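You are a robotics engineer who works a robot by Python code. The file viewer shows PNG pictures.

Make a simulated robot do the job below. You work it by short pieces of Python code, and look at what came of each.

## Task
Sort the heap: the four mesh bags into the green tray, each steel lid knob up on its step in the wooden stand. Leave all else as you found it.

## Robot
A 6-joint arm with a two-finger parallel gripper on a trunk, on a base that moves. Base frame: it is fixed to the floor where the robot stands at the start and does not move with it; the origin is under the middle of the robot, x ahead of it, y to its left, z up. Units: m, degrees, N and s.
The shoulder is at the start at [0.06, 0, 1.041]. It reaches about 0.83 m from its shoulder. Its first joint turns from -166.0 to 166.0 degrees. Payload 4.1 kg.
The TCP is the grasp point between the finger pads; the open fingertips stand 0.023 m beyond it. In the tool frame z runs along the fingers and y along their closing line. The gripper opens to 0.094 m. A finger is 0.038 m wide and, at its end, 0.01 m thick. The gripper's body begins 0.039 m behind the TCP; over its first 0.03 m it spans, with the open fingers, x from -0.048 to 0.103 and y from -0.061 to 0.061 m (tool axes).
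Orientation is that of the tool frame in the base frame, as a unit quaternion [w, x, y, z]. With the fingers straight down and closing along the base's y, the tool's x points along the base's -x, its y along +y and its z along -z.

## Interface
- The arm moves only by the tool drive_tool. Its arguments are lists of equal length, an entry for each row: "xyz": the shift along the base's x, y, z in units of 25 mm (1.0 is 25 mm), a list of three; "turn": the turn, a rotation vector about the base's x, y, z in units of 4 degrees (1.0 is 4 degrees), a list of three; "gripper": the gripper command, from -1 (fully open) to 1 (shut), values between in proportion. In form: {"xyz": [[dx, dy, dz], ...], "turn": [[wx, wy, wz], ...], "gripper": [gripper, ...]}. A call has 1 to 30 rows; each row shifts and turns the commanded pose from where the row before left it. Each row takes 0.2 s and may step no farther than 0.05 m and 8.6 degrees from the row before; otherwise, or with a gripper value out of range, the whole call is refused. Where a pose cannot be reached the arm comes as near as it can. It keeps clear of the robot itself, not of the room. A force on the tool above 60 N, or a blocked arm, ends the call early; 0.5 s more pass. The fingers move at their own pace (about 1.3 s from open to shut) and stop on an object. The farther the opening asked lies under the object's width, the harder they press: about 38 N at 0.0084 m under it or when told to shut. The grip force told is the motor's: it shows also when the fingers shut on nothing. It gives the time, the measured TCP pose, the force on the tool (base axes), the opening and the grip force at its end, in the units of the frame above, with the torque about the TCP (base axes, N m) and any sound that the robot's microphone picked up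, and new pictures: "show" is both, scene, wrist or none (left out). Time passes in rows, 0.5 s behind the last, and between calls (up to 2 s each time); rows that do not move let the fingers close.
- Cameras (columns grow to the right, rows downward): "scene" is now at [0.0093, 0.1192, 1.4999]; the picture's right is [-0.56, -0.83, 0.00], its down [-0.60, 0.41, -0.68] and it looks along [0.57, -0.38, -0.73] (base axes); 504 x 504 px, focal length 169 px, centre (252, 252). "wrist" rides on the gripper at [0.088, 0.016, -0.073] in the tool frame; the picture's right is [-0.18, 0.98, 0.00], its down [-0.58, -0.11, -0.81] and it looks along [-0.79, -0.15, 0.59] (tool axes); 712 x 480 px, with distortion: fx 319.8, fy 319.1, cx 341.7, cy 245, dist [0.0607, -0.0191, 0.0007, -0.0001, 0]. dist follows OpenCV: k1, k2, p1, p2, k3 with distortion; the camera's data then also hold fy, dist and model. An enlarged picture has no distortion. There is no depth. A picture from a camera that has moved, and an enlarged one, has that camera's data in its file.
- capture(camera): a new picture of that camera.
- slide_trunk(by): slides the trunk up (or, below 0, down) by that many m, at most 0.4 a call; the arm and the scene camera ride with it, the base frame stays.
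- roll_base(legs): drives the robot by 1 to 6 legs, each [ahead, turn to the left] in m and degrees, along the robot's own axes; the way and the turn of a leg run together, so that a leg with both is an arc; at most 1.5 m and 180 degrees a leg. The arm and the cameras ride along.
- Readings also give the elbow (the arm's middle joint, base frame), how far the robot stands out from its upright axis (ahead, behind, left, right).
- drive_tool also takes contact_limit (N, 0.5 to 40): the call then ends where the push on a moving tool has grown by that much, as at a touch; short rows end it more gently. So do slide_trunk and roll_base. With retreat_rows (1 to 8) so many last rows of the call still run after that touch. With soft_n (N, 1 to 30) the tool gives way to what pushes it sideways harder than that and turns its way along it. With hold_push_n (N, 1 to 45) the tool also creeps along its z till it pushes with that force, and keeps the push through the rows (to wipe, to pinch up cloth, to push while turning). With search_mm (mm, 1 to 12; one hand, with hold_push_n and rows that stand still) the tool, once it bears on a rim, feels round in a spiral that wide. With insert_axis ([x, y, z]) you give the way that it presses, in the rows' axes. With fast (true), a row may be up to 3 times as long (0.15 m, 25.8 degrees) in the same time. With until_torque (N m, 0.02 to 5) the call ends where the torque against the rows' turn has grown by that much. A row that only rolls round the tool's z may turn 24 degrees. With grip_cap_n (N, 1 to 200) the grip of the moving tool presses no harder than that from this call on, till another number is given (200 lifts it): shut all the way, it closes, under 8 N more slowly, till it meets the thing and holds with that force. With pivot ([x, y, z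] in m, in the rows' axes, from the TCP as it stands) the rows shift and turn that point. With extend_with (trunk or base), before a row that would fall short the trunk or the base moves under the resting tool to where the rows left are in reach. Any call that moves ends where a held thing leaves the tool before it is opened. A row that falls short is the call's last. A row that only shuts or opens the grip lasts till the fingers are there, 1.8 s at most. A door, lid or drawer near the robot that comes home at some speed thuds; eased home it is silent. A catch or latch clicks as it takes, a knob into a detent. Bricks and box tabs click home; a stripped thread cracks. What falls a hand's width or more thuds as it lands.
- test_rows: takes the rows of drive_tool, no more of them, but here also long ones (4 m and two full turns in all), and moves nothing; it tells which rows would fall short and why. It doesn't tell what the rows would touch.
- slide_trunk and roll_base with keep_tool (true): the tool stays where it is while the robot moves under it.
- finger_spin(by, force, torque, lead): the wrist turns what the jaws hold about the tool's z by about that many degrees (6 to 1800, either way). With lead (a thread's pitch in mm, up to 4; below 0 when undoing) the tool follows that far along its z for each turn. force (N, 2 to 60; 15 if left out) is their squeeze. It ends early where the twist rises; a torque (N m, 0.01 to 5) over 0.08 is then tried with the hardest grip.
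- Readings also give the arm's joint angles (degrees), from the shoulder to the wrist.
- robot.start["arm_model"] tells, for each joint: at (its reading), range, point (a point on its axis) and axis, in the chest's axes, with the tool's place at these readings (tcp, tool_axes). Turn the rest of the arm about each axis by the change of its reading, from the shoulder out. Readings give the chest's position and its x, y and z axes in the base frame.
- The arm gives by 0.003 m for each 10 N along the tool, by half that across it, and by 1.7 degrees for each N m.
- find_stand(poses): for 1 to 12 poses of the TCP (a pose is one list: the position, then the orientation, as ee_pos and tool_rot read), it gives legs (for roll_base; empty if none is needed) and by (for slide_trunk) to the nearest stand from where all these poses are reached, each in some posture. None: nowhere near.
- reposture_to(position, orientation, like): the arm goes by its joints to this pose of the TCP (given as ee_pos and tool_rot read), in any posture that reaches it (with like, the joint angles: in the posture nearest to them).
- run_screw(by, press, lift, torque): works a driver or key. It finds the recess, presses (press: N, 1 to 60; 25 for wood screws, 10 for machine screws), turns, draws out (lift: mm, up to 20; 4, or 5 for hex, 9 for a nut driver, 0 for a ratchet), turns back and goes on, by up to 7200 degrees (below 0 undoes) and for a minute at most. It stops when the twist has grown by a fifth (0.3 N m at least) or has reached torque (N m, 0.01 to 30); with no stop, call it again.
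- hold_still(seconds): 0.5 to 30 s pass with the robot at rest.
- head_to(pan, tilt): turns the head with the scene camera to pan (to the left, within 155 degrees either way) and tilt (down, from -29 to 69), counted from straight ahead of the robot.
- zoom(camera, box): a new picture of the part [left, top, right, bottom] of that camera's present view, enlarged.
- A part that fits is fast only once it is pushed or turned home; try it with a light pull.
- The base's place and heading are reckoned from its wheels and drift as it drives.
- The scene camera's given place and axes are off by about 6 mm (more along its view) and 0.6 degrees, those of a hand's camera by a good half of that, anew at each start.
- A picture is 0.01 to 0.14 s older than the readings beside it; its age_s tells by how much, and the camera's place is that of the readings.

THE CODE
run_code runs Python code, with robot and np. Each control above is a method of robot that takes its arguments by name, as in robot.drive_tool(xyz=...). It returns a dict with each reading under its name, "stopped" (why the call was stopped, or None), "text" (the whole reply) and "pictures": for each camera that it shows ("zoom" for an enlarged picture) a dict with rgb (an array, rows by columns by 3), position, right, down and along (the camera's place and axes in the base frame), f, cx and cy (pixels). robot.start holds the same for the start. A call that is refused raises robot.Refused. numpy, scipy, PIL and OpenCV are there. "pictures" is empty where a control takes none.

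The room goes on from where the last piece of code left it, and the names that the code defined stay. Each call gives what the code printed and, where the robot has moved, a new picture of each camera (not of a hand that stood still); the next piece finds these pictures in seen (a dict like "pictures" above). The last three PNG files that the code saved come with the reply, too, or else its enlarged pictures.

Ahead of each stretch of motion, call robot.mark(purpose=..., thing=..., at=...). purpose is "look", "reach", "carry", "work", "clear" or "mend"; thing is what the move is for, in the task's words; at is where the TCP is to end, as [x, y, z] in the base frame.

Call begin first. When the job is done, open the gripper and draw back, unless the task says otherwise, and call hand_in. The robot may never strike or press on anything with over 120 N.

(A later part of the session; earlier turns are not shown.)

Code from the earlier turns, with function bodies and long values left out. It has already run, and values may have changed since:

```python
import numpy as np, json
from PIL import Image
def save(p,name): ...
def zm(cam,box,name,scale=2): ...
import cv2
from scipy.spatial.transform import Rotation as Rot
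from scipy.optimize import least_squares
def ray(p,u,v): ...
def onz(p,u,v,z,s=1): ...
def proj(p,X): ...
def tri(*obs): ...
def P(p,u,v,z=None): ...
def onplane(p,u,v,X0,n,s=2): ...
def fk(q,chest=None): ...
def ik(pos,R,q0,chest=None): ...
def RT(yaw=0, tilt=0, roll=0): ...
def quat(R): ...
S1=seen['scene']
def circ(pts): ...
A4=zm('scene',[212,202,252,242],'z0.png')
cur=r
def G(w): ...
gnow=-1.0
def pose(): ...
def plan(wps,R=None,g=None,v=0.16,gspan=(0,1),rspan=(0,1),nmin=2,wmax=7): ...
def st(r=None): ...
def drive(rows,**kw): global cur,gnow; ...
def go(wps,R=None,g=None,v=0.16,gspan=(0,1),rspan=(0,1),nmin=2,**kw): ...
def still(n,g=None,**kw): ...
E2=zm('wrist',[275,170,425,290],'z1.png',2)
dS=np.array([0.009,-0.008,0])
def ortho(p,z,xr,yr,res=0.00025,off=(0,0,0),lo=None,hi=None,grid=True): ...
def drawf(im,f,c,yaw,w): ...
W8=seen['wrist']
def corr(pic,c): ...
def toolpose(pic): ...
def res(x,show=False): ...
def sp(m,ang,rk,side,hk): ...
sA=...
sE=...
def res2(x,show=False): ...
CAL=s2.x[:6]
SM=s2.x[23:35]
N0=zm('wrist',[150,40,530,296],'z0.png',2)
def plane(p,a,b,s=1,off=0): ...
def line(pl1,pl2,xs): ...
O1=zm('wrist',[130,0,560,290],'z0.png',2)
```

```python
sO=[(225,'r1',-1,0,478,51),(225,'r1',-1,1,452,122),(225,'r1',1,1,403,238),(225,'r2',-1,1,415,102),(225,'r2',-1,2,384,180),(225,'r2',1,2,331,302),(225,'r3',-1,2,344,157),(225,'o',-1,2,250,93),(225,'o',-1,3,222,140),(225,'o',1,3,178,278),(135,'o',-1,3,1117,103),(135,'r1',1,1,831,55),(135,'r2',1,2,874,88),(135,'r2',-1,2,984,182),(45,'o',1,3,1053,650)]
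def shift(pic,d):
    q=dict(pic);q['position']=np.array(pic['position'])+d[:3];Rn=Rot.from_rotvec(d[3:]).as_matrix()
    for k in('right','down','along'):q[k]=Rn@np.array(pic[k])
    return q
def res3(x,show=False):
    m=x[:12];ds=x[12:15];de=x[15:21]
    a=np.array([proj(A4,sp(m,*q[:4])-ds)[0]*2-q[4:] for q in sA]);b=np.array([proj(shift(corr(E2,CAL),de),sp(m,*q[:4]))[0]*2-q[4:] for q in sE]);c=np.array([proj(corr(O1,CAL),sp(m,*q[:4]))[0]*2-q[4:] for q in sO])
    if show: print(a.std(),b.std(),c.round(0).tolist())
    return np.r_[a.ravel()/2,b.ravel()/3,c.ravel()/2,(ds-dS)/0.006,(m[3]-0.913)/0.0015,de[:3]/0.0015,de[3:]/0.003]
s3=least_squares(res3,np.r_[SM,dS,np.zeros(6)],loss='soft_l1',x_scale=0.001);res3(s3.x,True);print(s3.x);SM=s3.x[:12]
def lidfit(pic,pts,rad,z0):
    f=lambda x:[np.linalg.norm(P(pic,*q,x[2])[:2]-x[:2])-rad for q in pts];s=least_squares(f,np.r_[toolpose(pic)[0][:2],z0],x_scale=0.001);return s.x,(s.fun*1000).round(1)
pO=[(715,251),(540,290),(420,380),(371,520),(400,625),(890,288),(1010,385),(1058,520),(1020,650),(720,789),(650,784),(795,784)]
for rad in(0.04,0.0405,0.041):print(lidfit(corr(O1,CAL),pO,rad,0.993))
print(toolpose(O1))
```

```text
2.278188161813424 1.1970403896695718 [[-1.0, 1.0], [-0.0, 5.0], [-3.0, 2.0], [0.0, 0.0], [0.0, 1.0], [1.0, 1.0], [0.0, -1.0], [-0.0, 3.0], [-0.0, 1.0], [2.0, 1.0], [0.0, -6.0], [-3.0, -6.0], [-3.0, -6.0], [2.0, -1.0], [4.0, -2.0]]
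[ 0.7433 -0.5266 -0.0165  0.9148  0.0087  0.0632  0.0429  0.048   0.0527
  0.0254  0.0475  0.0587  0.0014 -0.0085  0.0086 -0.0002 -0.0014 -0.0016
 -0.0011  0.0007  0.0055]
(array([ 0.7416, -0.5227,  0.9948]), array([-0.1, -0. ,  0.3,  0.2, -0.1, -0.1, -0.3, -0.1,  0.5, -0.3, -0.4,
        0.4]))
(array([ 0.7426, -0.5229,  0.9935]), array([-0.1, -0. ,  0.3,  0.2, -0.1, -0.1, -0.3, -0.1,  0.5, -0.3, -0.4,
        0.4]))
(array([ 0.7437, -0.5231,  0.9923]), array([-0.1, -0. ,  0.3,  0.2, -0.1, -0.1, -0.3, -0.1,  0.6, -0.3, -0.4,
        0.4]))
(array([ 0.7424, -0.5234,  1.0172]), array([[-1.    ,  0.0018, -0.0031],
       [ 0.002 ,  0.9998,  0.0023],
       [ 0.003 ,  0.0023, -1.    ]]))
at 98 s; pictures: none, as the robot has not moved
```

```python
p,R=pose()
go([p+[0.001,-0.0038,-0.012],p+[0.001,-0.0038,-0.047]],RT(0),v=0.05,contact_limit=3)
O3=zm('wrist',[130,0,560,290],'z0.png',2)
def overlay(pic,name,m,extra=None):
    im=np.array(Image.open(name));q=corr(pic,CAL)
    for a in(45,135,225,315):
        for rk,hk in [('r1',0),('r1',1),('r2',1),('r2',2),('r3',2),('o',1),('o',2),('o',3)]:
            for sd in(-1,1):
                u,v=proj(q,sp(m,a,rk,sd,hk))[0]*2;cv2.circle(im,(int(round(u)),int(round(v))),2,(255,0,0) if hk!=2 else (0,0,255),-1)
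    Image.fromarray(im).save(name)
overlay(O3,'z0.png',SM);print(toolpose(O3))
```

```text
{'stopped': None, 'clock': 100.0, 'ee_pos': [0.7431, -0.5263, 0.9715], 'tool_rot': [0.002, 0.001, 1.0, -0.002], 'force': [0.4, -0.2, 0.3], 'torque': [0.03, 0.0, 0.05], 'opening': 0.0215, 'gripper_force': 21.5, 'joint angles': [18.0, 42.6, 0.0, 53.1, -0.1, 84.0, -22.6], 'elbow': [0.4315, -0.3966, 1.1462]}
(array([ 0.7427, -0.5268,  0.9723]), array([[-1.0001,  0.0013,  0.0034],
       [ 0.0014,  0.9999, -0.004 ],
       [-0.0035, -0.0041, -1.    ]]))
at 100 s; pictures: scene, wrist, z0.png
```

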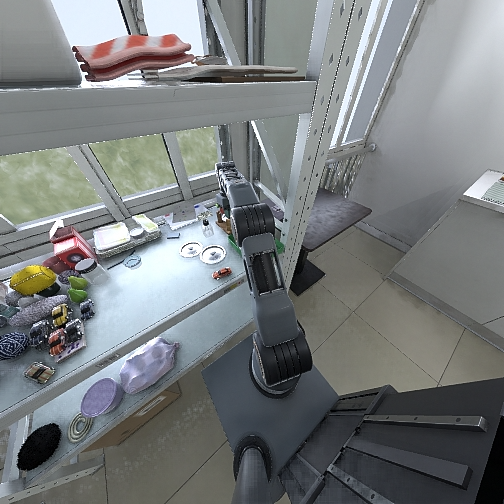

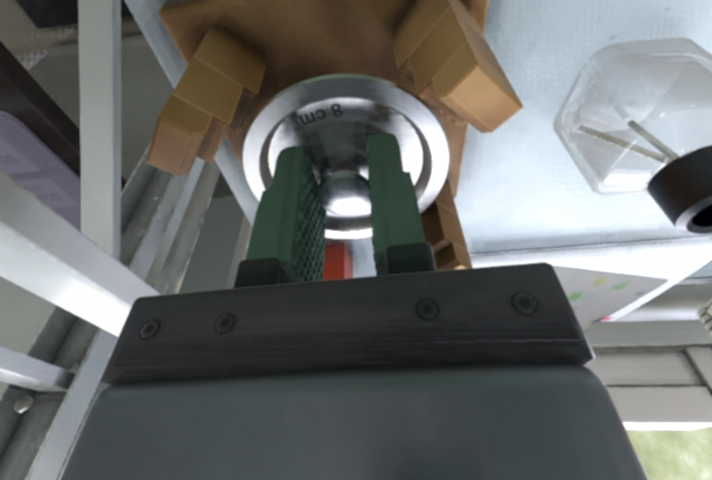

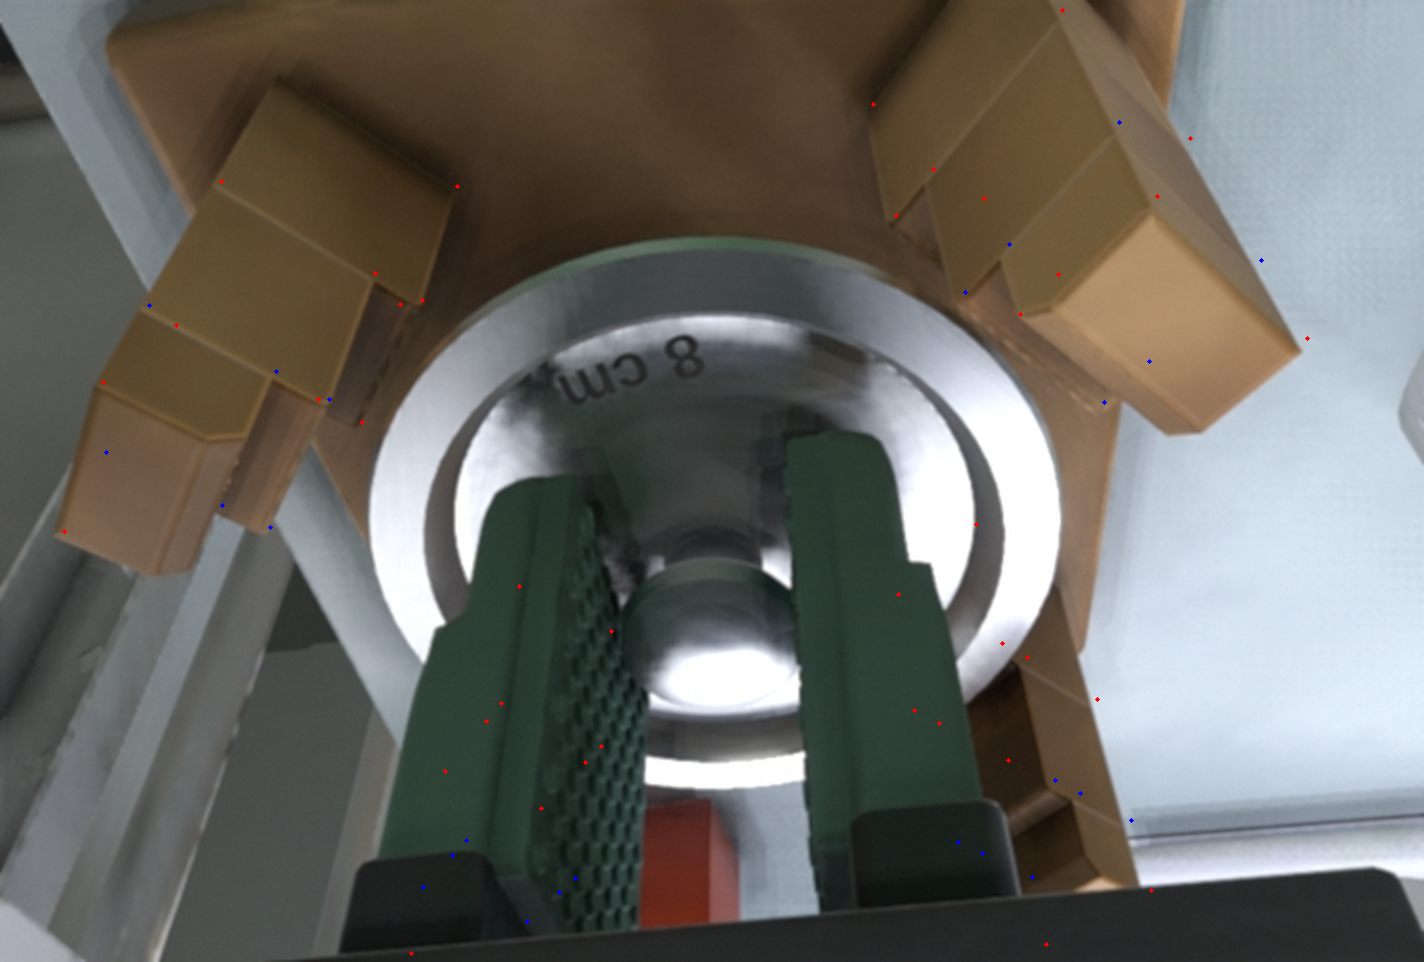

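```python
sP=[(225,'o',-1,0,277,77),(225,'r1',-1,0,455,187),(225,'r1',-1,1,419,306),(225,'r1',1,1,358,427),(225,'r2',-1,1,373,280),(225,'r2',-1,2,324,406),(225,'r2',1,2,264,534),(225,'r3',-1,2,272,378),(225,'o',-1,1,218,186),(225,'o',-1,2,143,309),(225,'o',-1,3,97,385),(225,'o',1,3,56,538),(135,'r1',1,0,870,110),(135,'r1',1,1,891,222),(135,'r2',1,1,927,183),(135,'r2',1,2,958,305),(135,'r3',1,2,1001,259),(135,'o',1,1,1057,22),(135,'o',1,2,1113,138),(135,'o',1,3,1151,211),(135,'o',-1,3,1301,351),(135,'r2',-1,2,1098,414),(45,'o',1,1,1091,706),(45,'r2',1,1,1020,664),(45,'r2',1,2,1048,786),(45,'r3',1,2,1073,799),(45,'o',1,2,1124,828)]
def res4(x,show=False):
    m=x[:12];ds=x[12:15];de=x[15:21];do=x[21:27]
    a=np.array([proj(A4,sp(m,*q[:4])-ds)[0]*2-q[4:] for q in sA]);b=np.array([proj(shift(corr(E2,CAL),de),sp(m,*q[:4]))[0]*2-q[4:] for q in sE]);c=np.array([proj(shift(corr(O1,CAL),do),sp(m,*q[:4]))[0]*2-q[4:] for q in sO]);d=np.array([proj(corr(O3,CAL),sp(m,*q[:4]))[0]*2-q[4:] for q in sP])
    if show: print(a.std(),b.std(),c.std(),d.round(0).tolist())
    return np.r_[a.ravel()/4,b.ravel()/3,c.ravel()/2,d.ravel()/1.5,(ds-dS)/0.006,(m[3]-0.913)/0.0015,de[:3]/0.0015,de[3:]/0.003,do[:3]/0.0015,do[3:]/0.003]
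s4=least_squares(res4,np.r_[s3.x,np.zeros(6)],loss='soft_l1',x_scale=0.001);res4(s4.x,True);print(s4.x);SM=s4.x[:12]
for rad in(0.04,0.0405):print(lidfit(corr(O3,CAL),pO,rad,0.95))
```

```text
2.995723216924542 1.0198592952839467 1.7580103459083043 [[4.0, -0.0], [-2.0, 3.0], [-1.0, -0.0], [-1.0, -0.0], [-1.0, -1.0], [1.0, 0.0], [1.0, -0.0], [1.0, 1.0], [-2.0, 0.0], [0.0, 2.0], [0.0, 4.0], [1.0, -1.0], [-1.0, 2.0], [0.0, 2.0], [0.0, -3.0], [0.0, -1.0], [1.0, -2.0], [0.0, -1.0], [1.0, -2.0], [-0.0, -1.0], [-1.0, 1.0], [-0.0, -0.0], [0.0, -0.0], [0.0, -0.0], [0.0, 1.0], [-1.0, 1.0], [0.0, -1.0]]
[ 0.7439 -0.5274 -0.3649  0.915   0.0087  0.0633  0.043   0.0479  0.0526
  0.0256  0.0477  0.0589  0.0015 -0.009   0.0093  0.0001 -0.0011 -0.0007
 -0.0005  0.0011  0.0016  0.0002 -0.0004  0.0005 -0.0012 -0.0008  0.0009]
(array([ 0.7418, -0.5262,  0.9502]), array([ 0.1, -0. ,  0.2,  0.1, -0.2,  0. , -0.3, -0.2,  0.3, -0.2, -0.2,
        0.4]))
(array([ 0.7429, -0.5264,  0.949 ]), array([ 0.1, -0. ,  0.2,  0.1, -0.2,  0. , -0.3, -0.2,  0.3, -0.2, -0.2,
        0.4]))
at 100 s; pictures: none, as the robot has not moved
```

```python
p,R=pose()
go([p+[0.0015,-0.001,-0.004],p+[0.0015,-0.001,-0.034]],v=0.03,contact_limit=2.5)
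O4=zm('wrist',[130,0,560,290],'z0.png',2);overlay(O4,'z0.png',SM)
```

```text
{'stopped': "stopped in row 4: the force on the tool changed by as much as was asked; the commanded pose now lies on the row's line, as far along as the tool got", 'clock': 101.2, 'ee_pos': [0.7441, -0.5281, 0.9665], 'tool_rot': [0.002, 0.001, 1.0, -0.001], 'force': [0.6, 0.2, -1.7], 'torque': [0.02, 0.0, -0.02], 'opening': 0.0215, 'gripper_force': 21.5, 'joint angles': [18.1, 43.4, 0.0, 52.6, -0.1, 83.8, -22.7], 'elbow': [0.4317, -0.3982, 1.1442]}
at 101 s; pictures: scene, wrist, z0.png
```

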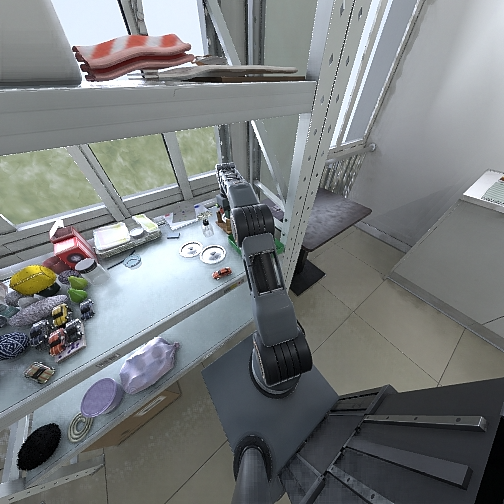

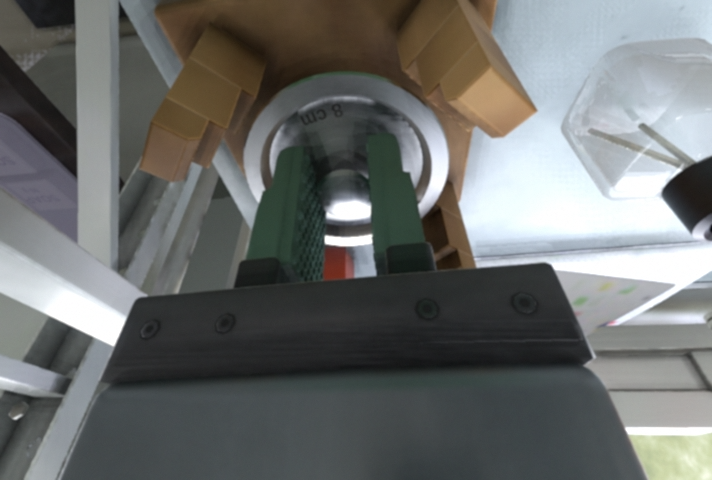

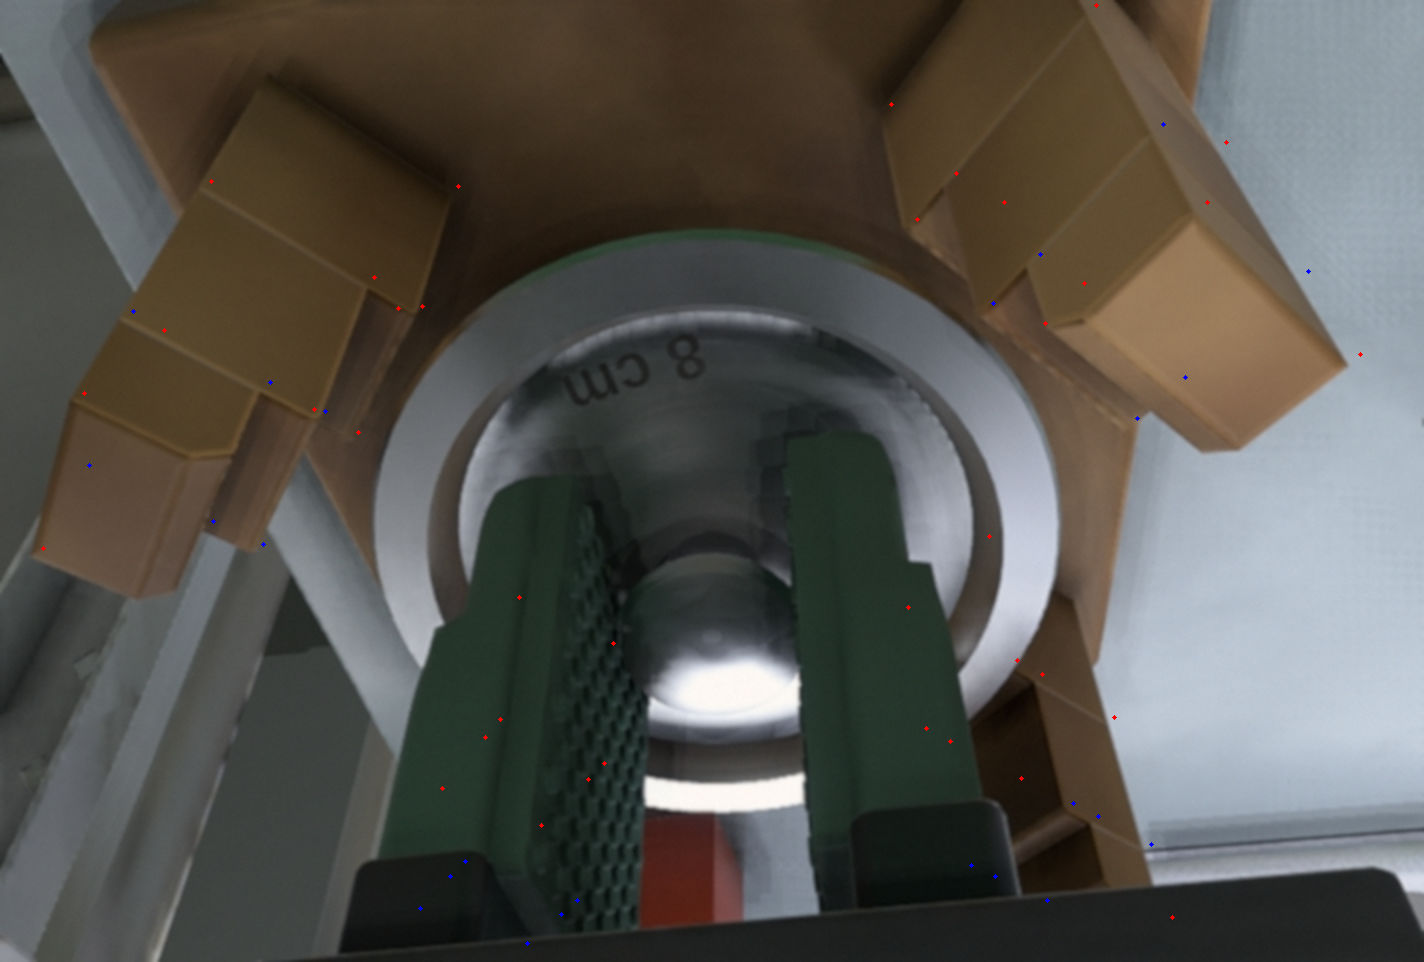

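```python
sQ=[(225,'o',-1,0,269,78),(225,'r1',-1,0,452,190),(225,'r1',-1,1,415,313),(225,'r2',-1,1,367,286),(225,'r2',-1,2,316,418),(225,'r2',1,2,254,552),(225,'r3',-1,2,261,390),(225,'o',-1,1,203,188),(225,'o',-1,2,123,319),(225,'o',-1,3,74,400),(225,'o',1,3,34,554),(135,'r1',1,0,884,110),(135,'r1',1,1,909,227),(135,'r2',1,1,946,186),(135,'r2',1,2,984,316),(135,'r3',1,2,1028,268),(135,'o',1,1,1086,16),(135,'o',1,2,1150,137),(135,'o',1,3,1195,218),(135,'o',-1,3,1347,366),(135,'r2',-1,2,1130,430),(45,'o',1,1,1106,722),(45,'r2',1,1,1033,680),(45,'r2',1,2,1064,808),(45,'r3',1,2,1089,822),(45,'o',1,2,1141,850)]
def standpose(pic,obs):
    f=lambda d:np.r_[np.array([proj(shift(corr(pic,CAL),d),sp(SM,*q[:4]))[0]*2-q[4:] for q in obs]).ravel()/1.5,d[3:]/0.003]
    s=least_squares(f,np.zeros(6),x_scale=0.001,loss='soft_l1');print('cam shift',s.x,np.abs(s.fun).max());return shift(corr(pic,CAL),s.x)
def lidfit2(pic,pts,rad,x0):
    def f(x):
        n=np.array([x[3],x[4],1]);return np.r_[[np.linalg.norm(onplane(pic,*q,x[:3],n)-x[:3])-rad for q in pts],x[4]*0.02]
    s=least_squares(f,np.r_[x0,0,0],x_scale=0.001);return s.x,(s.fun*1000).round(1)
q4=standpose(O4,sQ)
pQ=[(715,241),(540,283),(420,387),(375,525),(405,640),(890,279),(1010,385),(1057,530),(1020,660),(720,812),(650,807),(800,807)]
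for rad in(0.04,0.0405,0.041,0.0415):
    x,e=lidfit2(q4,pQ,rad,[0.744,-0.527,0.944]);print(rad,x,e,'far rim z',x[2]-x[3]*0.029,'off',x[:2]-SM[:2])
    x,e=lidfit2(corr(O3,CAL),pO,rad,[0.744,-0.527,0.944]);print('   before',x)
print(SM[3]+SM[9])
# knob as a ruler: head circle in N0 (free between the fingers)
n0=corr(N0,CAL)
print(lidfit(n0,[(722,99),(520,150),(390,265),(337,410),(920,145),(1050,260),(1108,400),(722,718),(600,702),(880,689)],0.041,0.908),toolpose(N0)[0])
```

```text
cam shift [-0.0005  0.0006 -0.0005  0.0002 -0.0009  0.0038] 3.0185528037786753
0.04 [ 0.7443 -0.5275  0.9453 -0.1012 -0.0005] [ 0.  -0.1 -0.1  0.2  0.   0.2 -0.1 -0.1 -0.  -0.3 -0.   0.4 -0. ] far rim z 0.9482466074552249 off [ 0.0004 -0.0001]
   before [ 0.7418 -0.5264  0.9501 -0.0032 -0.0131]
0.0405 [ 0.7454 -0.5277  0.9441 -0.1012 -0.0005] [ 0.  -0.1 -0.1  0.2  0.   0.2 -0.1 -0.1 -0.  -0.3 -0.   0.4 -0. ] far rim z 0.9470173400976382 off [ 0.0016 -0.0003]
   before [ 0.7429 -0.5266  0.9489 -0.0032 -0.0132]
0.041 [ 0.7465 -0.5279  0.9429 -0.1012 -0.0006] [ 0.  -0.1 -0.1  0.2  0.   0.2 -0.1 -0.1 -0.  -0.3 -0.   0.4 -0. ] far rim z 0.9457880725687702 off [ 0.0027 -0.0005]
   before [ 0.744  -0.5268  0.9477 -0.0032 -0.0132]
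0.0415 [ 0.7476 -0.5281  0.9416 -0.1012 -0.0006] [ 0.  -0.1 -0.1  0.2  0.   0.2 -0.1 -0.1 -0.  -0.3 -0.1  0.4 -0. ] far rim z 0.9445588050056193 off [ 0.0038 -0.0006]
   before [ 0.7451 -0.527   0.9465 -0.0032 -0.0133]
0.940621660272526
(array([ 0.541 , -0.0311,  0.907 ]), array([ 0.3, -0.1, -0.5,  0.2,  0.2, -0.4,  0.3,  0.1,  0.2, -0.4])) [ 0.541  -0.0302  0.9355]
at 101 s; pictures: none, as the robot has not moved
```

```python
robot.mark(purpose='mend',thing='8 cm steel lid',at=[0.741,-0.527,0.9665])
drive(dict(xyz=[[-0.0028/0.025,0.0004/0.025,0]]+[[0,0,-0.002/0.025]]+[[0,0,-0.004/0.025]]*2,turn=[[0,0,0]]*4,gripper=[1]*4),contact_limit=2.5)
O5=zm('wrist',[130,0,560,290],'z0.png',2);overlay(O5,'z0.png',SM)
```

```text
{'stopped': None, 'clock': 102.4, 'ee_pos': [0.7409, -0.5271, 0.9569], 'tool_rot': [0.002, 0.001, 1.0, -0.001], 'force': [0.0, -0.1, -0.8], 'torque': [-0.01, 0.01, 0.02], 'opening': 0.0215, 'gripper_force': 20.9, 'joint angles': [18.1, 42.6, 0.0, 55.6, -0.1, 81.6, -22.7], 'elbow': [0.4264, -0.396, 1.146]}
at 102 s; pictures: scene, wrist, z0.png
```

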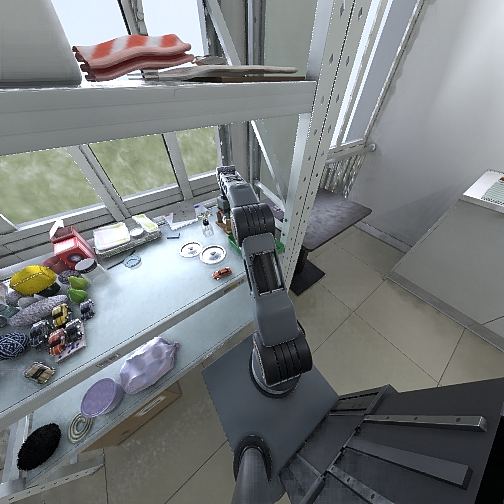

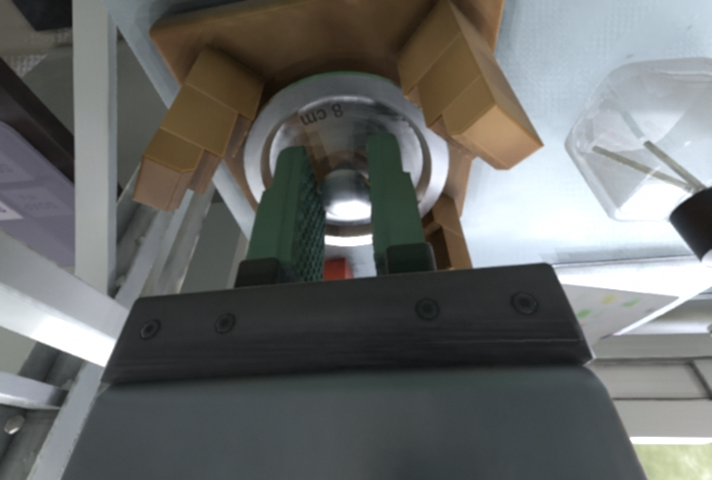

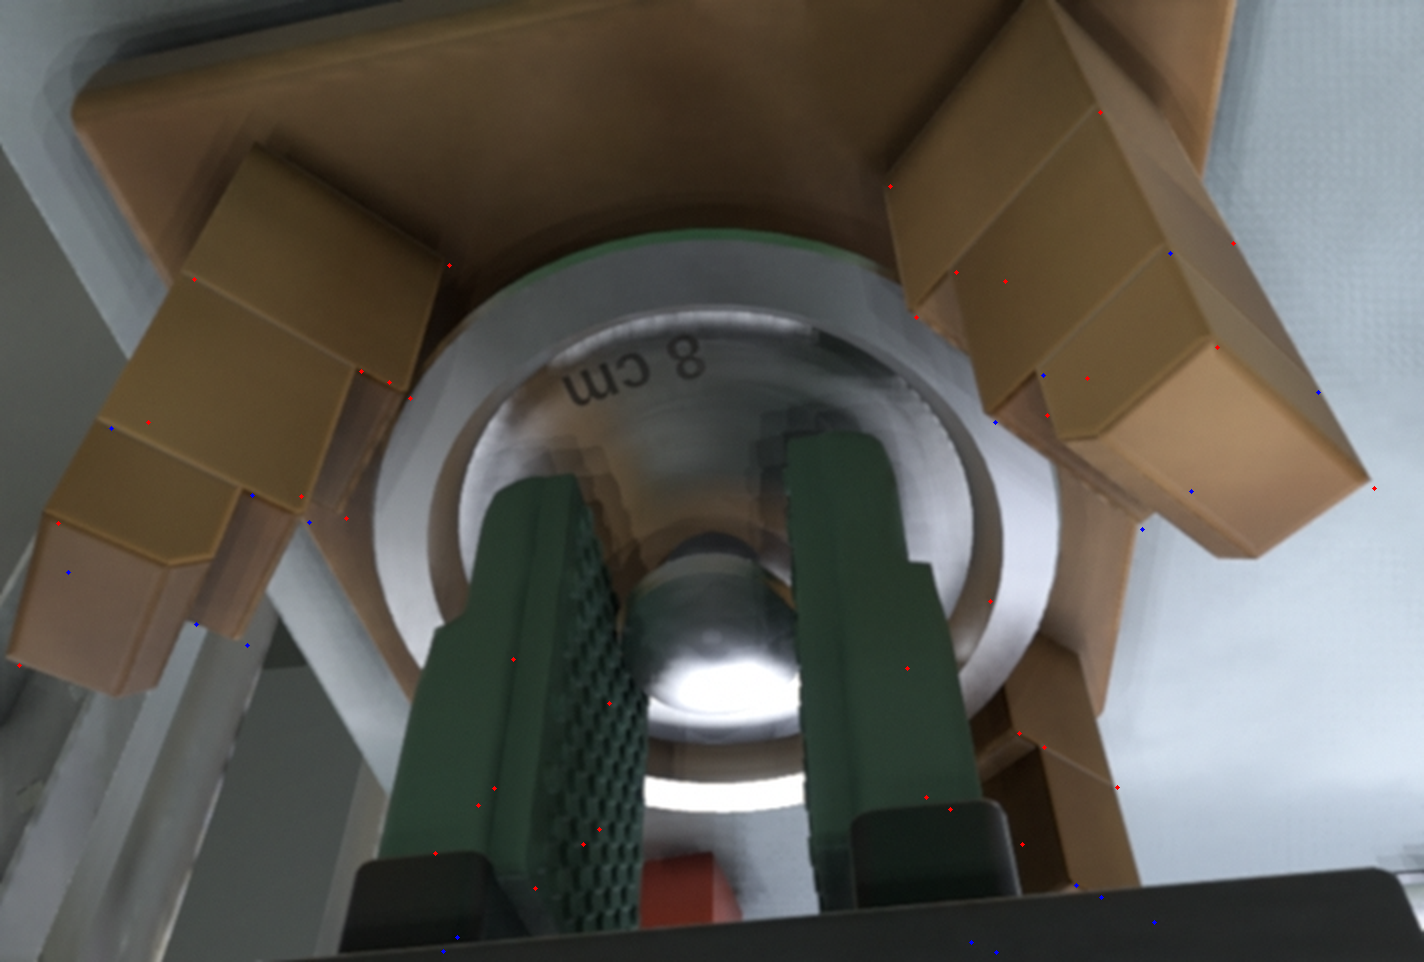

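```python
robot.mark(purpose='carry',thing='8 cm steel lid',at=[0.741,-0.527,0.944])
drive(dict(xyz=[[0,0,-0.004/0.025]]*2+[[0,0,-0.002/0.025]]*3,turn=[[0,0,0]]*5,gripper=[1]*5),contact_limit=4)
O6=zm('wrist',[130,0,560,290],'z0.png',2);overlay(O6,'z0.png',SM)
```

```text
{'stopped': "stopped in row 5: the force on the tool changed by as much as was asked; the commanded pose now lies on the row's line, as far along as the tool got", 'clock': 104.0, 'ee_pos': [0.7406, -0.5276, 0.9468], 'tool_rot': [0.002, 0.001, 1.0, -0.001], 'force': [0.7, -0.8, 0.7], 'torque': [0.03, 0.02, -0.01], 'opening': 0.0215, 'gripper_force': 21.2, 'joint angles': [18.0, 42.9, 0.0, 56.9, 0.0, 79.9, -22.6], 'elbow': [0.4269, -0.395, 1.1446]}
at 104 s; pictures: scene, wrist, z0.png
```

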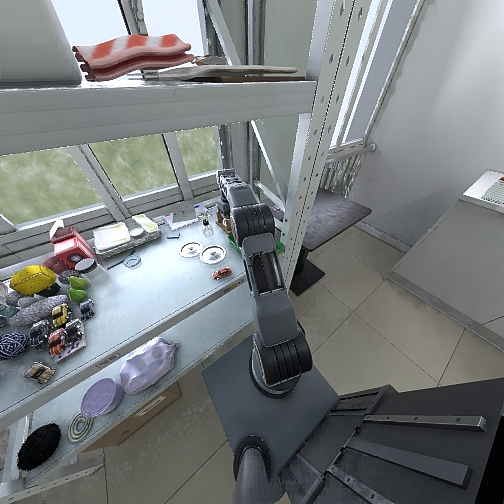

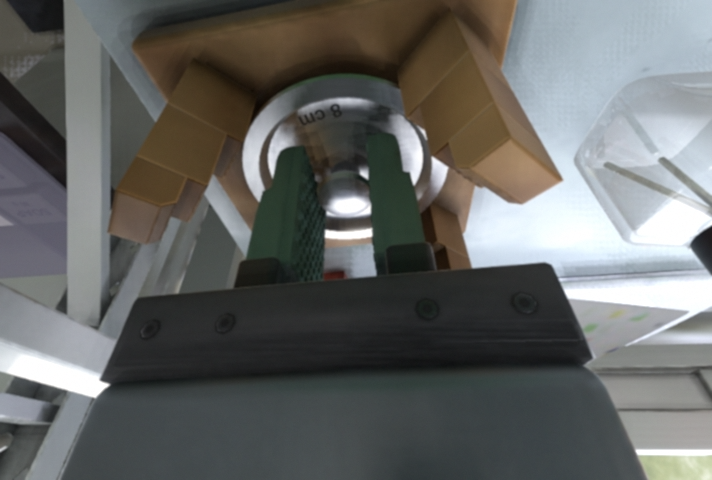

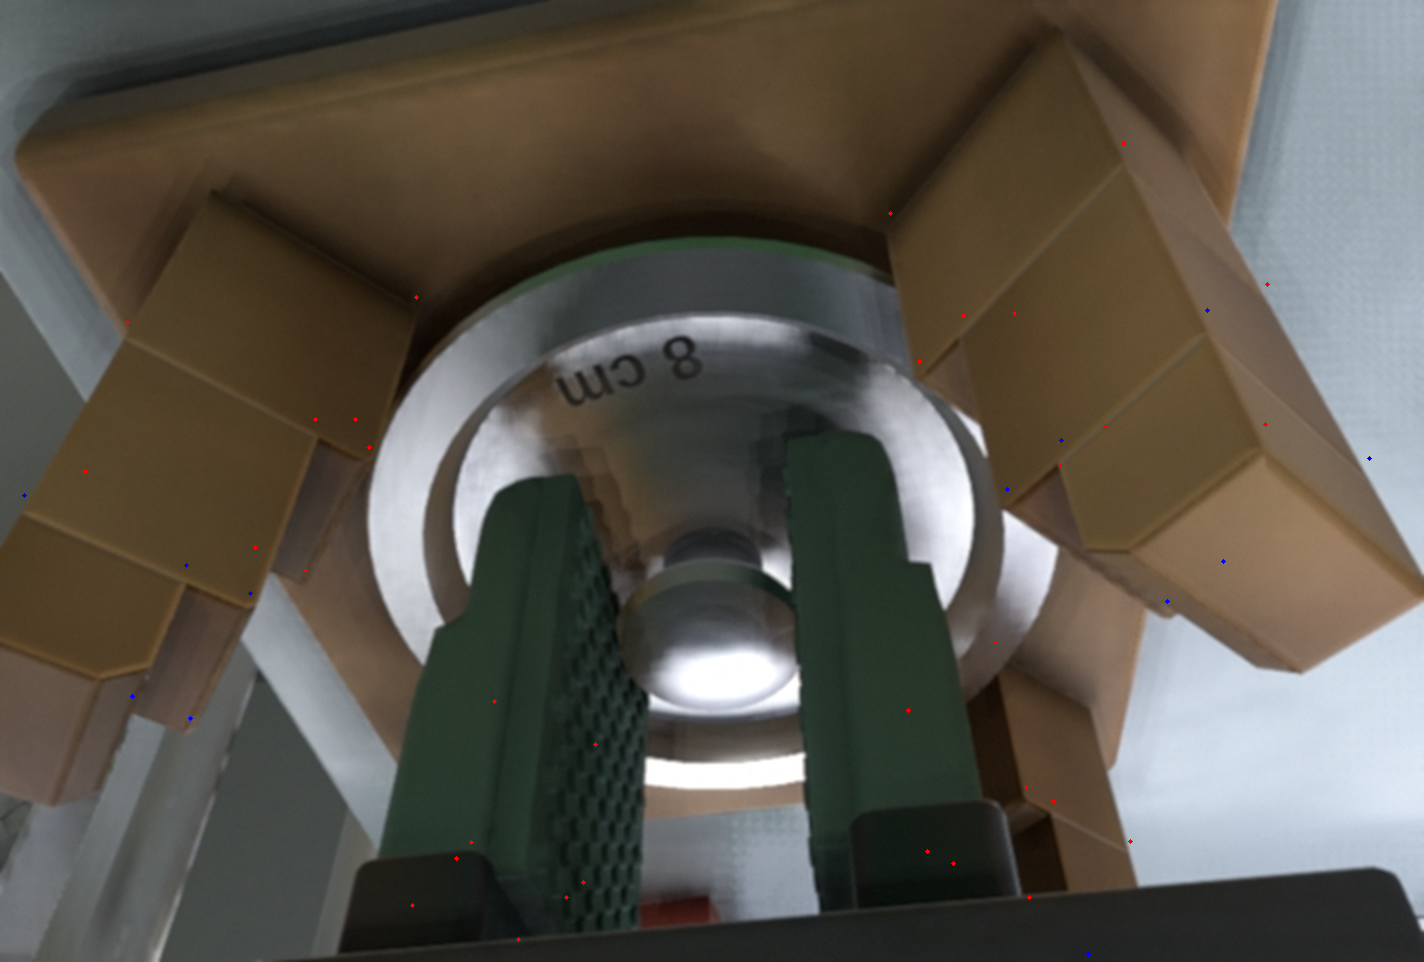

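```python
sR=[(225,'o',-1,0,212,190),(225,'r1',-1,0,417,308),(225,'r1',-1,1,367,461),(225,'r2',-1,1,316,435),(225,'r2',-1,2,251,608),(225,'r2',1,2,188,731),(225,'r3',-1,2,186,583),(225,'o',-1,1,125,336),(225,'o',-1,2,25,513),(135,'r1',1,0,887,229),(135,'r1',1,1,920,378),(135,'r2',1,1,961,337),(135,'r2',1,2,1006,510),(135,'r3',1,2,1059,463),(135,'o',1,1,1122,164),(135,'o',1,2,1205,334),(135,'o',1,3,1261,450),(135,'r2',-1,2,1168,618),(45,'o',1,1,1128,848),(45,'r2',1,1,1053,811),(45,'r1',1,1,1026,798),(45,'r1',1,0,1000,668),(45,'o',1,0,1089,708)]
q6=standpose(O6,sR)
for rad in(0.04,0.0405,0.041,0.0415,0.042):
    x,e=lidfit(q6,[q for q in pO if q!=(1010,385) and q!=(1058,520)],rad,0.92);print(rad,'off',x[:2]-SM[:2],'h',x[2]-SM[3])
robot.mark(purpose='clear',thing='8 cm steel lid',at=[0.74,-0.527,1.02])
still(2,G(0.034))
robot.mark(purpose='reach',thing='9 cm steel lid',at=[0.711,-0.298,0.933])
p,R=pose()
go([[p[0],p[1],1.005],[0.70,-0.515,1.035],[0.645,-0.43,1.035],[0.665,-0.325,1.0],[0.708,-0.298,0.953]],RT(0),G(0.038),v=0.17,gspan=(0.3,0.8))
Q1=zm('wrist',[150,0,530,256],'z0.png',2)
Q2=zm('scene',[205,192,265,252],'z1.png',2)
```

```text
cam shift [-0.0009  0.0002 -0.001  -0.001   0.      0.001 ] 10.814028787681233
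0.04 off [-0.0025  0.0016] h 0.009524670803448876
0.0405 off [-0.0014  0.0014] h 0.008296780741961052
0.041 off [-0.0003  0.0012] h 0.007068890682420115
0.0415 off [0.0008 0.001 ] h 0.0058410006209266285
0.042 off [0.0019 0.0008] h 0.00461311055659086
{'stopped': None, 'clock': 105.0, 'ee_pos': [0.7406, -0.5276, 0.9467], 'tool_rot': [0.002, 0.001, 1.0, -0.001], 'force': [-0.4, 0.3, 0.2], 'torque': [0.01, 0.0, -0.01], 'opening': 0.0337, 'gripper_force': 0.0, 'joint angles': [18.0, 42.9, 0.0, 57.0, 0.0, 79.9, -22.6], 'elbow': [0.4269, -0.395, 1.1446]}
{'stopped': None, 'clock': 108.5, 'ee_pos': [0.7097, -0.3011, 0.951], 'tool_rot': [0.001, -0.001, 1.0, 0.0], 'force': [0.5, -0.4, 0.1], 'torque': [0.01, -0.01, 0.02], 'opening': 0.0373, 'gripper_force': 0.0, 'joint angles': [-5.1, 26.1, 0.0, 83.2, 0.0, 70.5, 0.3], 'elbow': [0.3778, -0.3019, 1.2038]}
at 108 s; pictures: scene, wrist, z0.png, z1.png
```

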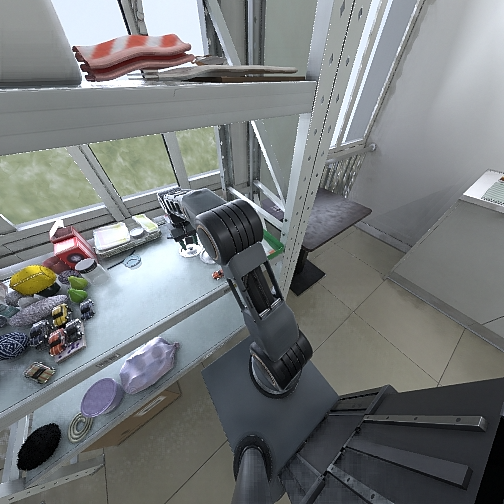

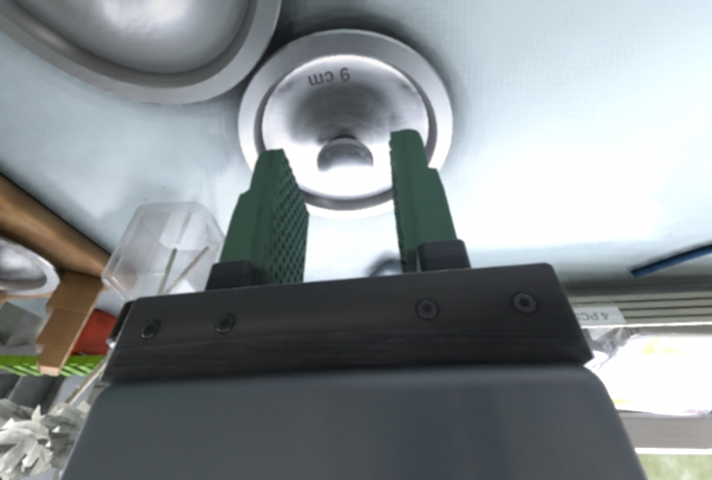

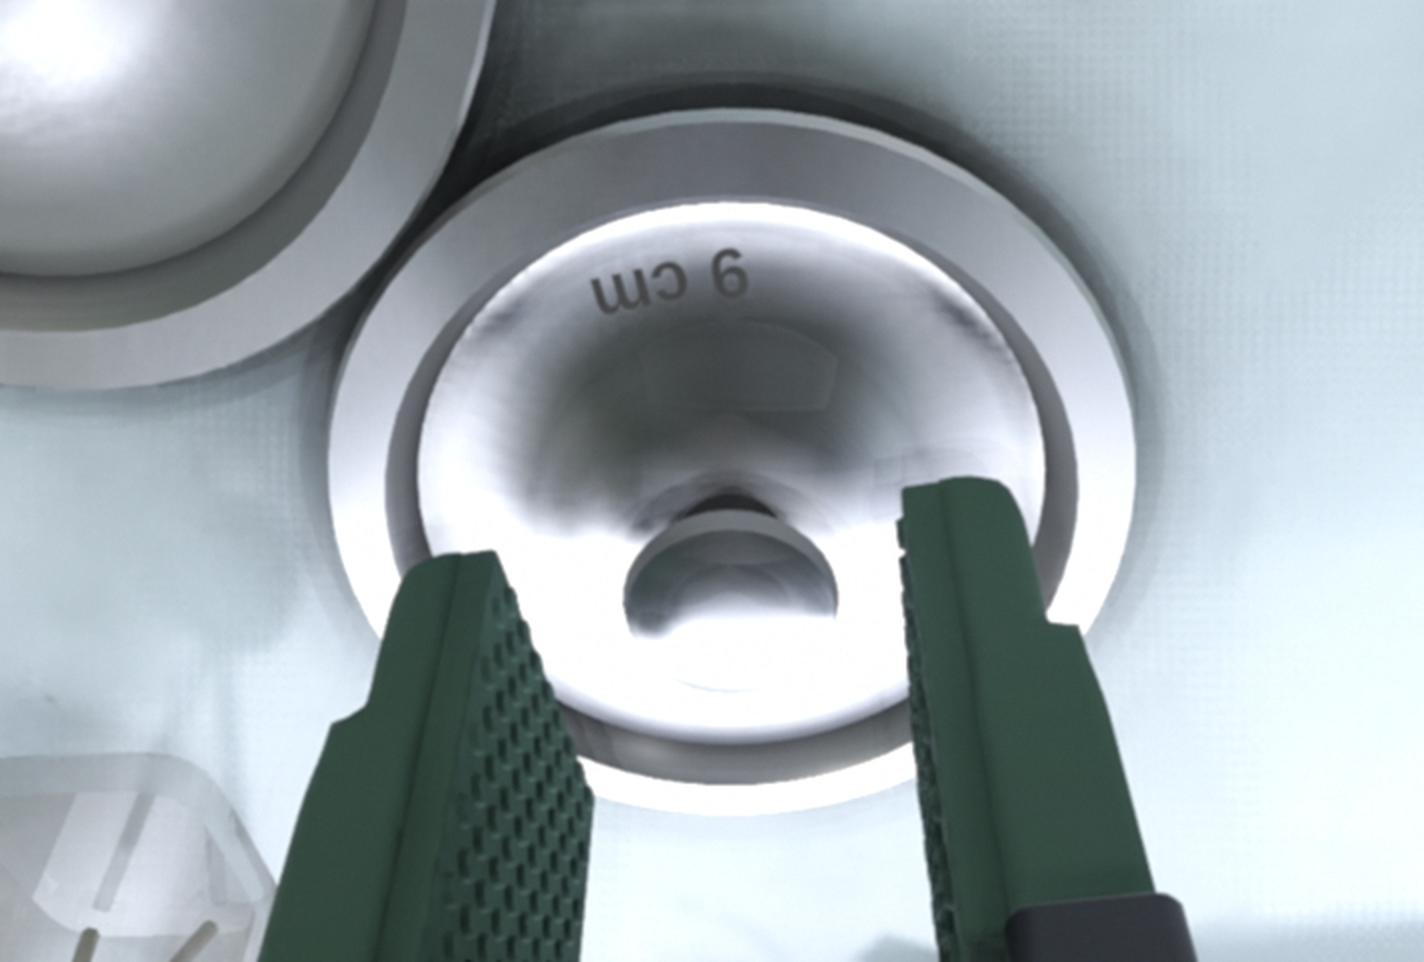

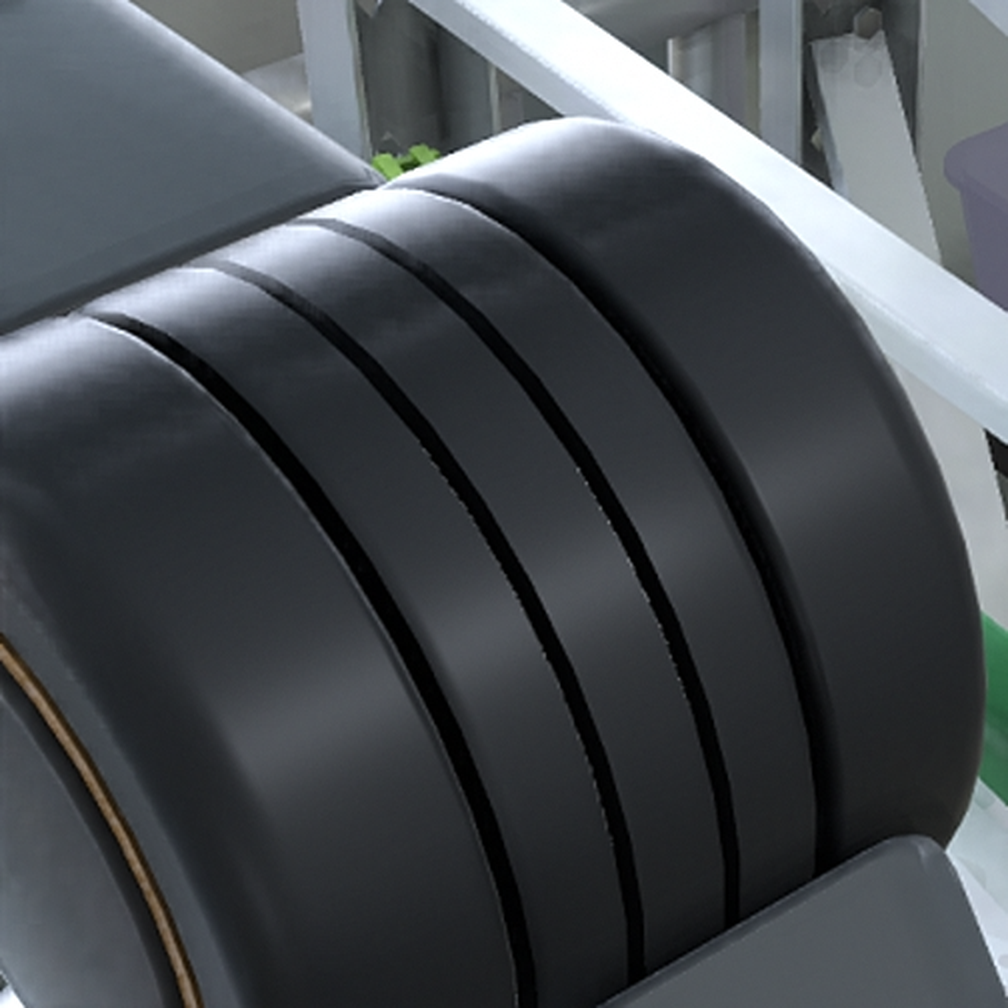

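```python
q1=corr(Q1,CAL)
x,e=lidfit(q1,[(735,122),(520,172),(385,305),(330,470),(370,625),(620,803),(735,815),(890,790),(1100,610),(1135,460),(1080,300),(930,163)],0.046,0.908);t,_=toolpose(Q1);print(x,e,t,cur['ee_pos'])
d=np.array([x[0]-t[0],x[1]-t[1],x[2]+0.0255-t[2]]);print(d)
p,R=pose()
go([p+d*[1,1,0.4],p+d],v=0.04,contact_limit=4)
still(2,1,grip_cap_n=25)
Q3=zm('wrist',[130,0,560,290],'z0.png',2)
```

```text
[ 0.711  -0.2993  0.9087] [ 0.2  0.4 -0.4 -0.1  0.1  0.  -0.2  0.4 -0.1 -0.1 -0.4  0.3] [ 0.7098 -0.2995  0.9516] [0.7097, -0.3011, 0.951]
[ 0.0012  0.0002 -0.0174]
{'stopped': None, 'clock': 109.5, 'ee_pos': [0.7119, -0.2994, 0.9346], 'tool_rot': [0.002, -0.001, 1.0, 0.0], 'force': [0.3, 0.6, -0.1], 'torque': [0.03, 0.01, 0.0], 'opening': 0.0373, 'gripper_force': 0.0, 'joint angles': [-5.2, 27.2, 0.0, 84.6, 0.0, 68.1, 0.3], 'elbow': [0.3871, -0.3019, 1.2025]}
{'stopped': None, 'clock': 110.9, 'ee_pos': [0.7119, -0.2993, 0.9346], 'tool_rot': [-0.001, -0.002, 1.0, 0.002], 'force': [0.1, 0.1, 0.9], 'torque': [0.01, -0.01, 0.0], 'opening': 0.0236, 'gripper_force': 22.7, 'joint angles': [-5.1, 27.3, 0.0, 84.3, 0.3, 68.5, 0.1], 'elbow': [0.3853, -0.3028, 1.2042]}
at 111 s; pictures: scene, wrist, z0.png
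```

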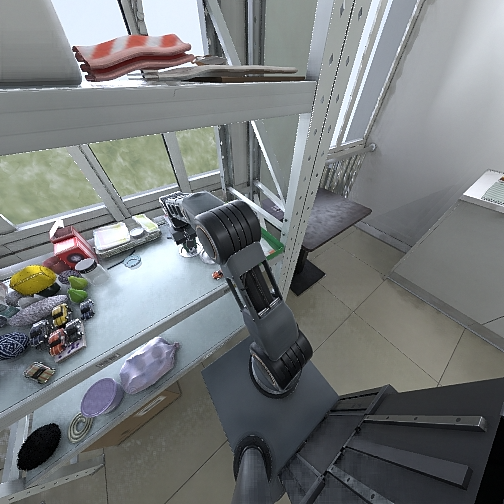

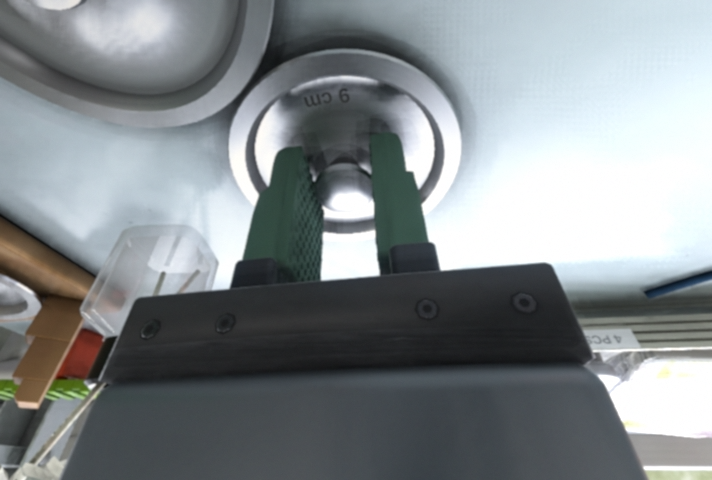

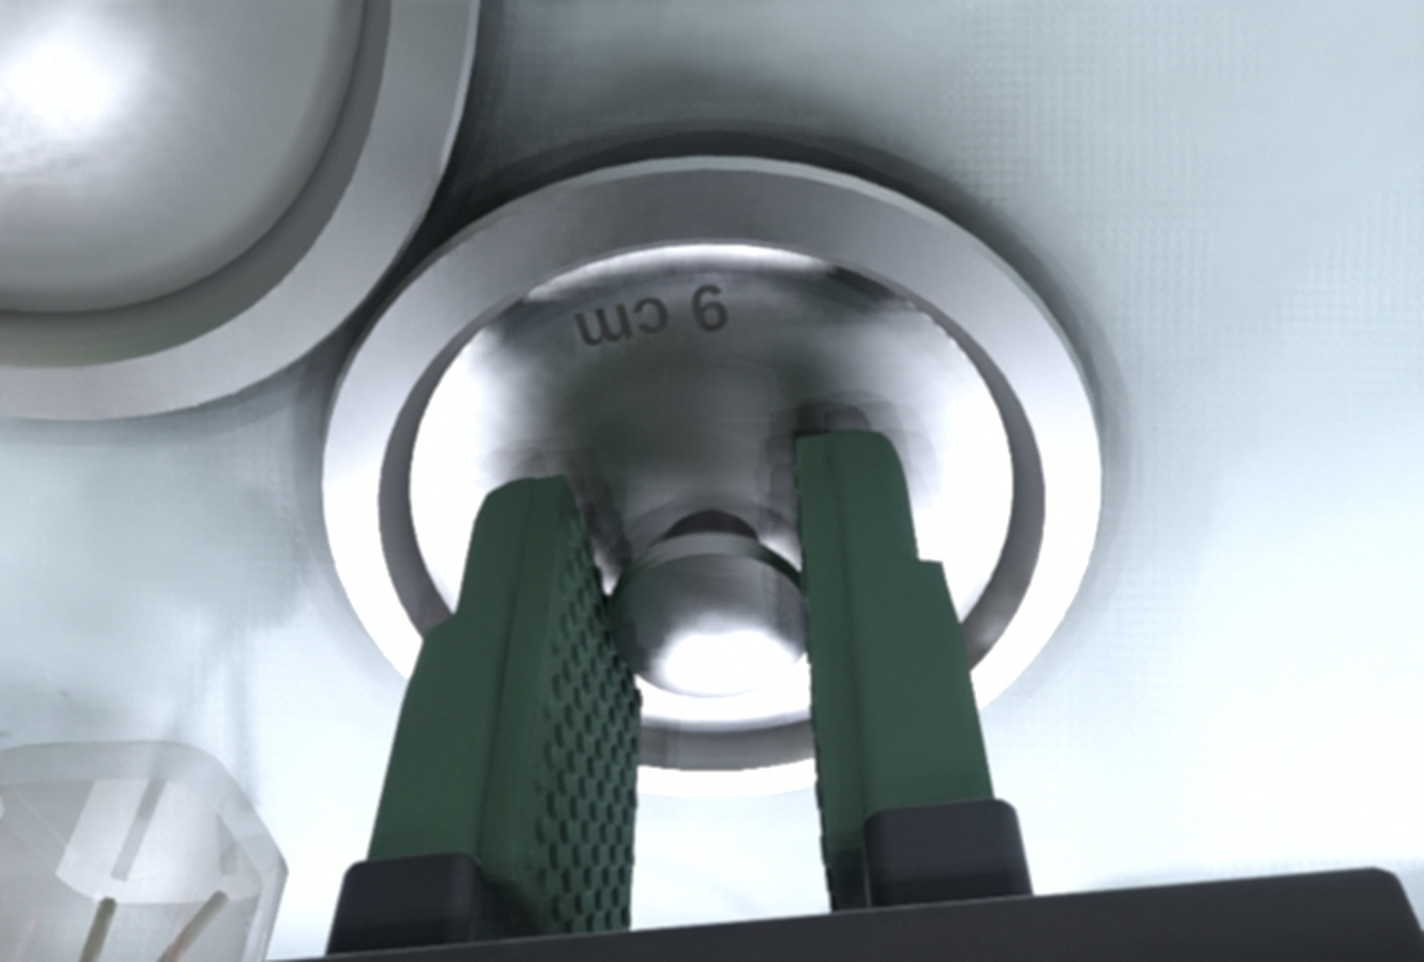

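```python
p9=[(715,169),(520,212),(380,330),(324,490),(360,620),(400,675),(650,793),(720,798),(800,792),(1010,680),(1100,480),(1050,330),(900,208)]
x,e=lidfit(corr(Q3,CAL),p9,0.046,0.908);t,Rt=toolpose(Q3);off9=Rt.T@(x-t);print(x,e,off9)
tg=np.r_[SM[:2],0.976]-RT(0)@off9-[0.0007,0,0];print(tg)
robot.mark(purpose='carry',thing='9 cm steel lid',at=[tg[0],tg[1],0.968])
go([[0.706,-0.297,0.975],[0.657,-0.33,1.02],[0.64,-0.43,1.035],[0.69,-0.518,1.035],[tg[0]-0.002,tg[1],1.024],[tg[0],tg[1],1.004]],RT(0),v=0.15)
R1=zm('wrist',[130,0,560,290],'z0.png',2);overlay(R1,'z0.png',SM)
```

```text
[ 0.7105 -0.2995  0.9073] [ 0.2  0.1 -0.4 -0.1  0.   0.2 -0.3  0.   0.6 -0.5 -0.  -0.   0.2] [-0.0001 -0.      0.0263]
[ 0.7431 -0.5274  1.0023]
{'stopped': None, 'clock': 114.8, 'ee_pos': [0.7416, -0.5269, 1.0037], 'tool_rot': [0.002, -0.002, 1.0, 0.0], 'force': [-0.7, 0.3, 0.3], 'torque': [0.0, -0.03, -0.03], 'opening': 0.0236, 'gripper_force': 22.3, 'joint angles': [18.2, 43.0, 0.0, 46.9, 0.2, 90.0, -23.1], 'elbow': [0.428, -0.3981, 1.1454]}
at 115 s; pictures: scene, wrist, z0.png
```

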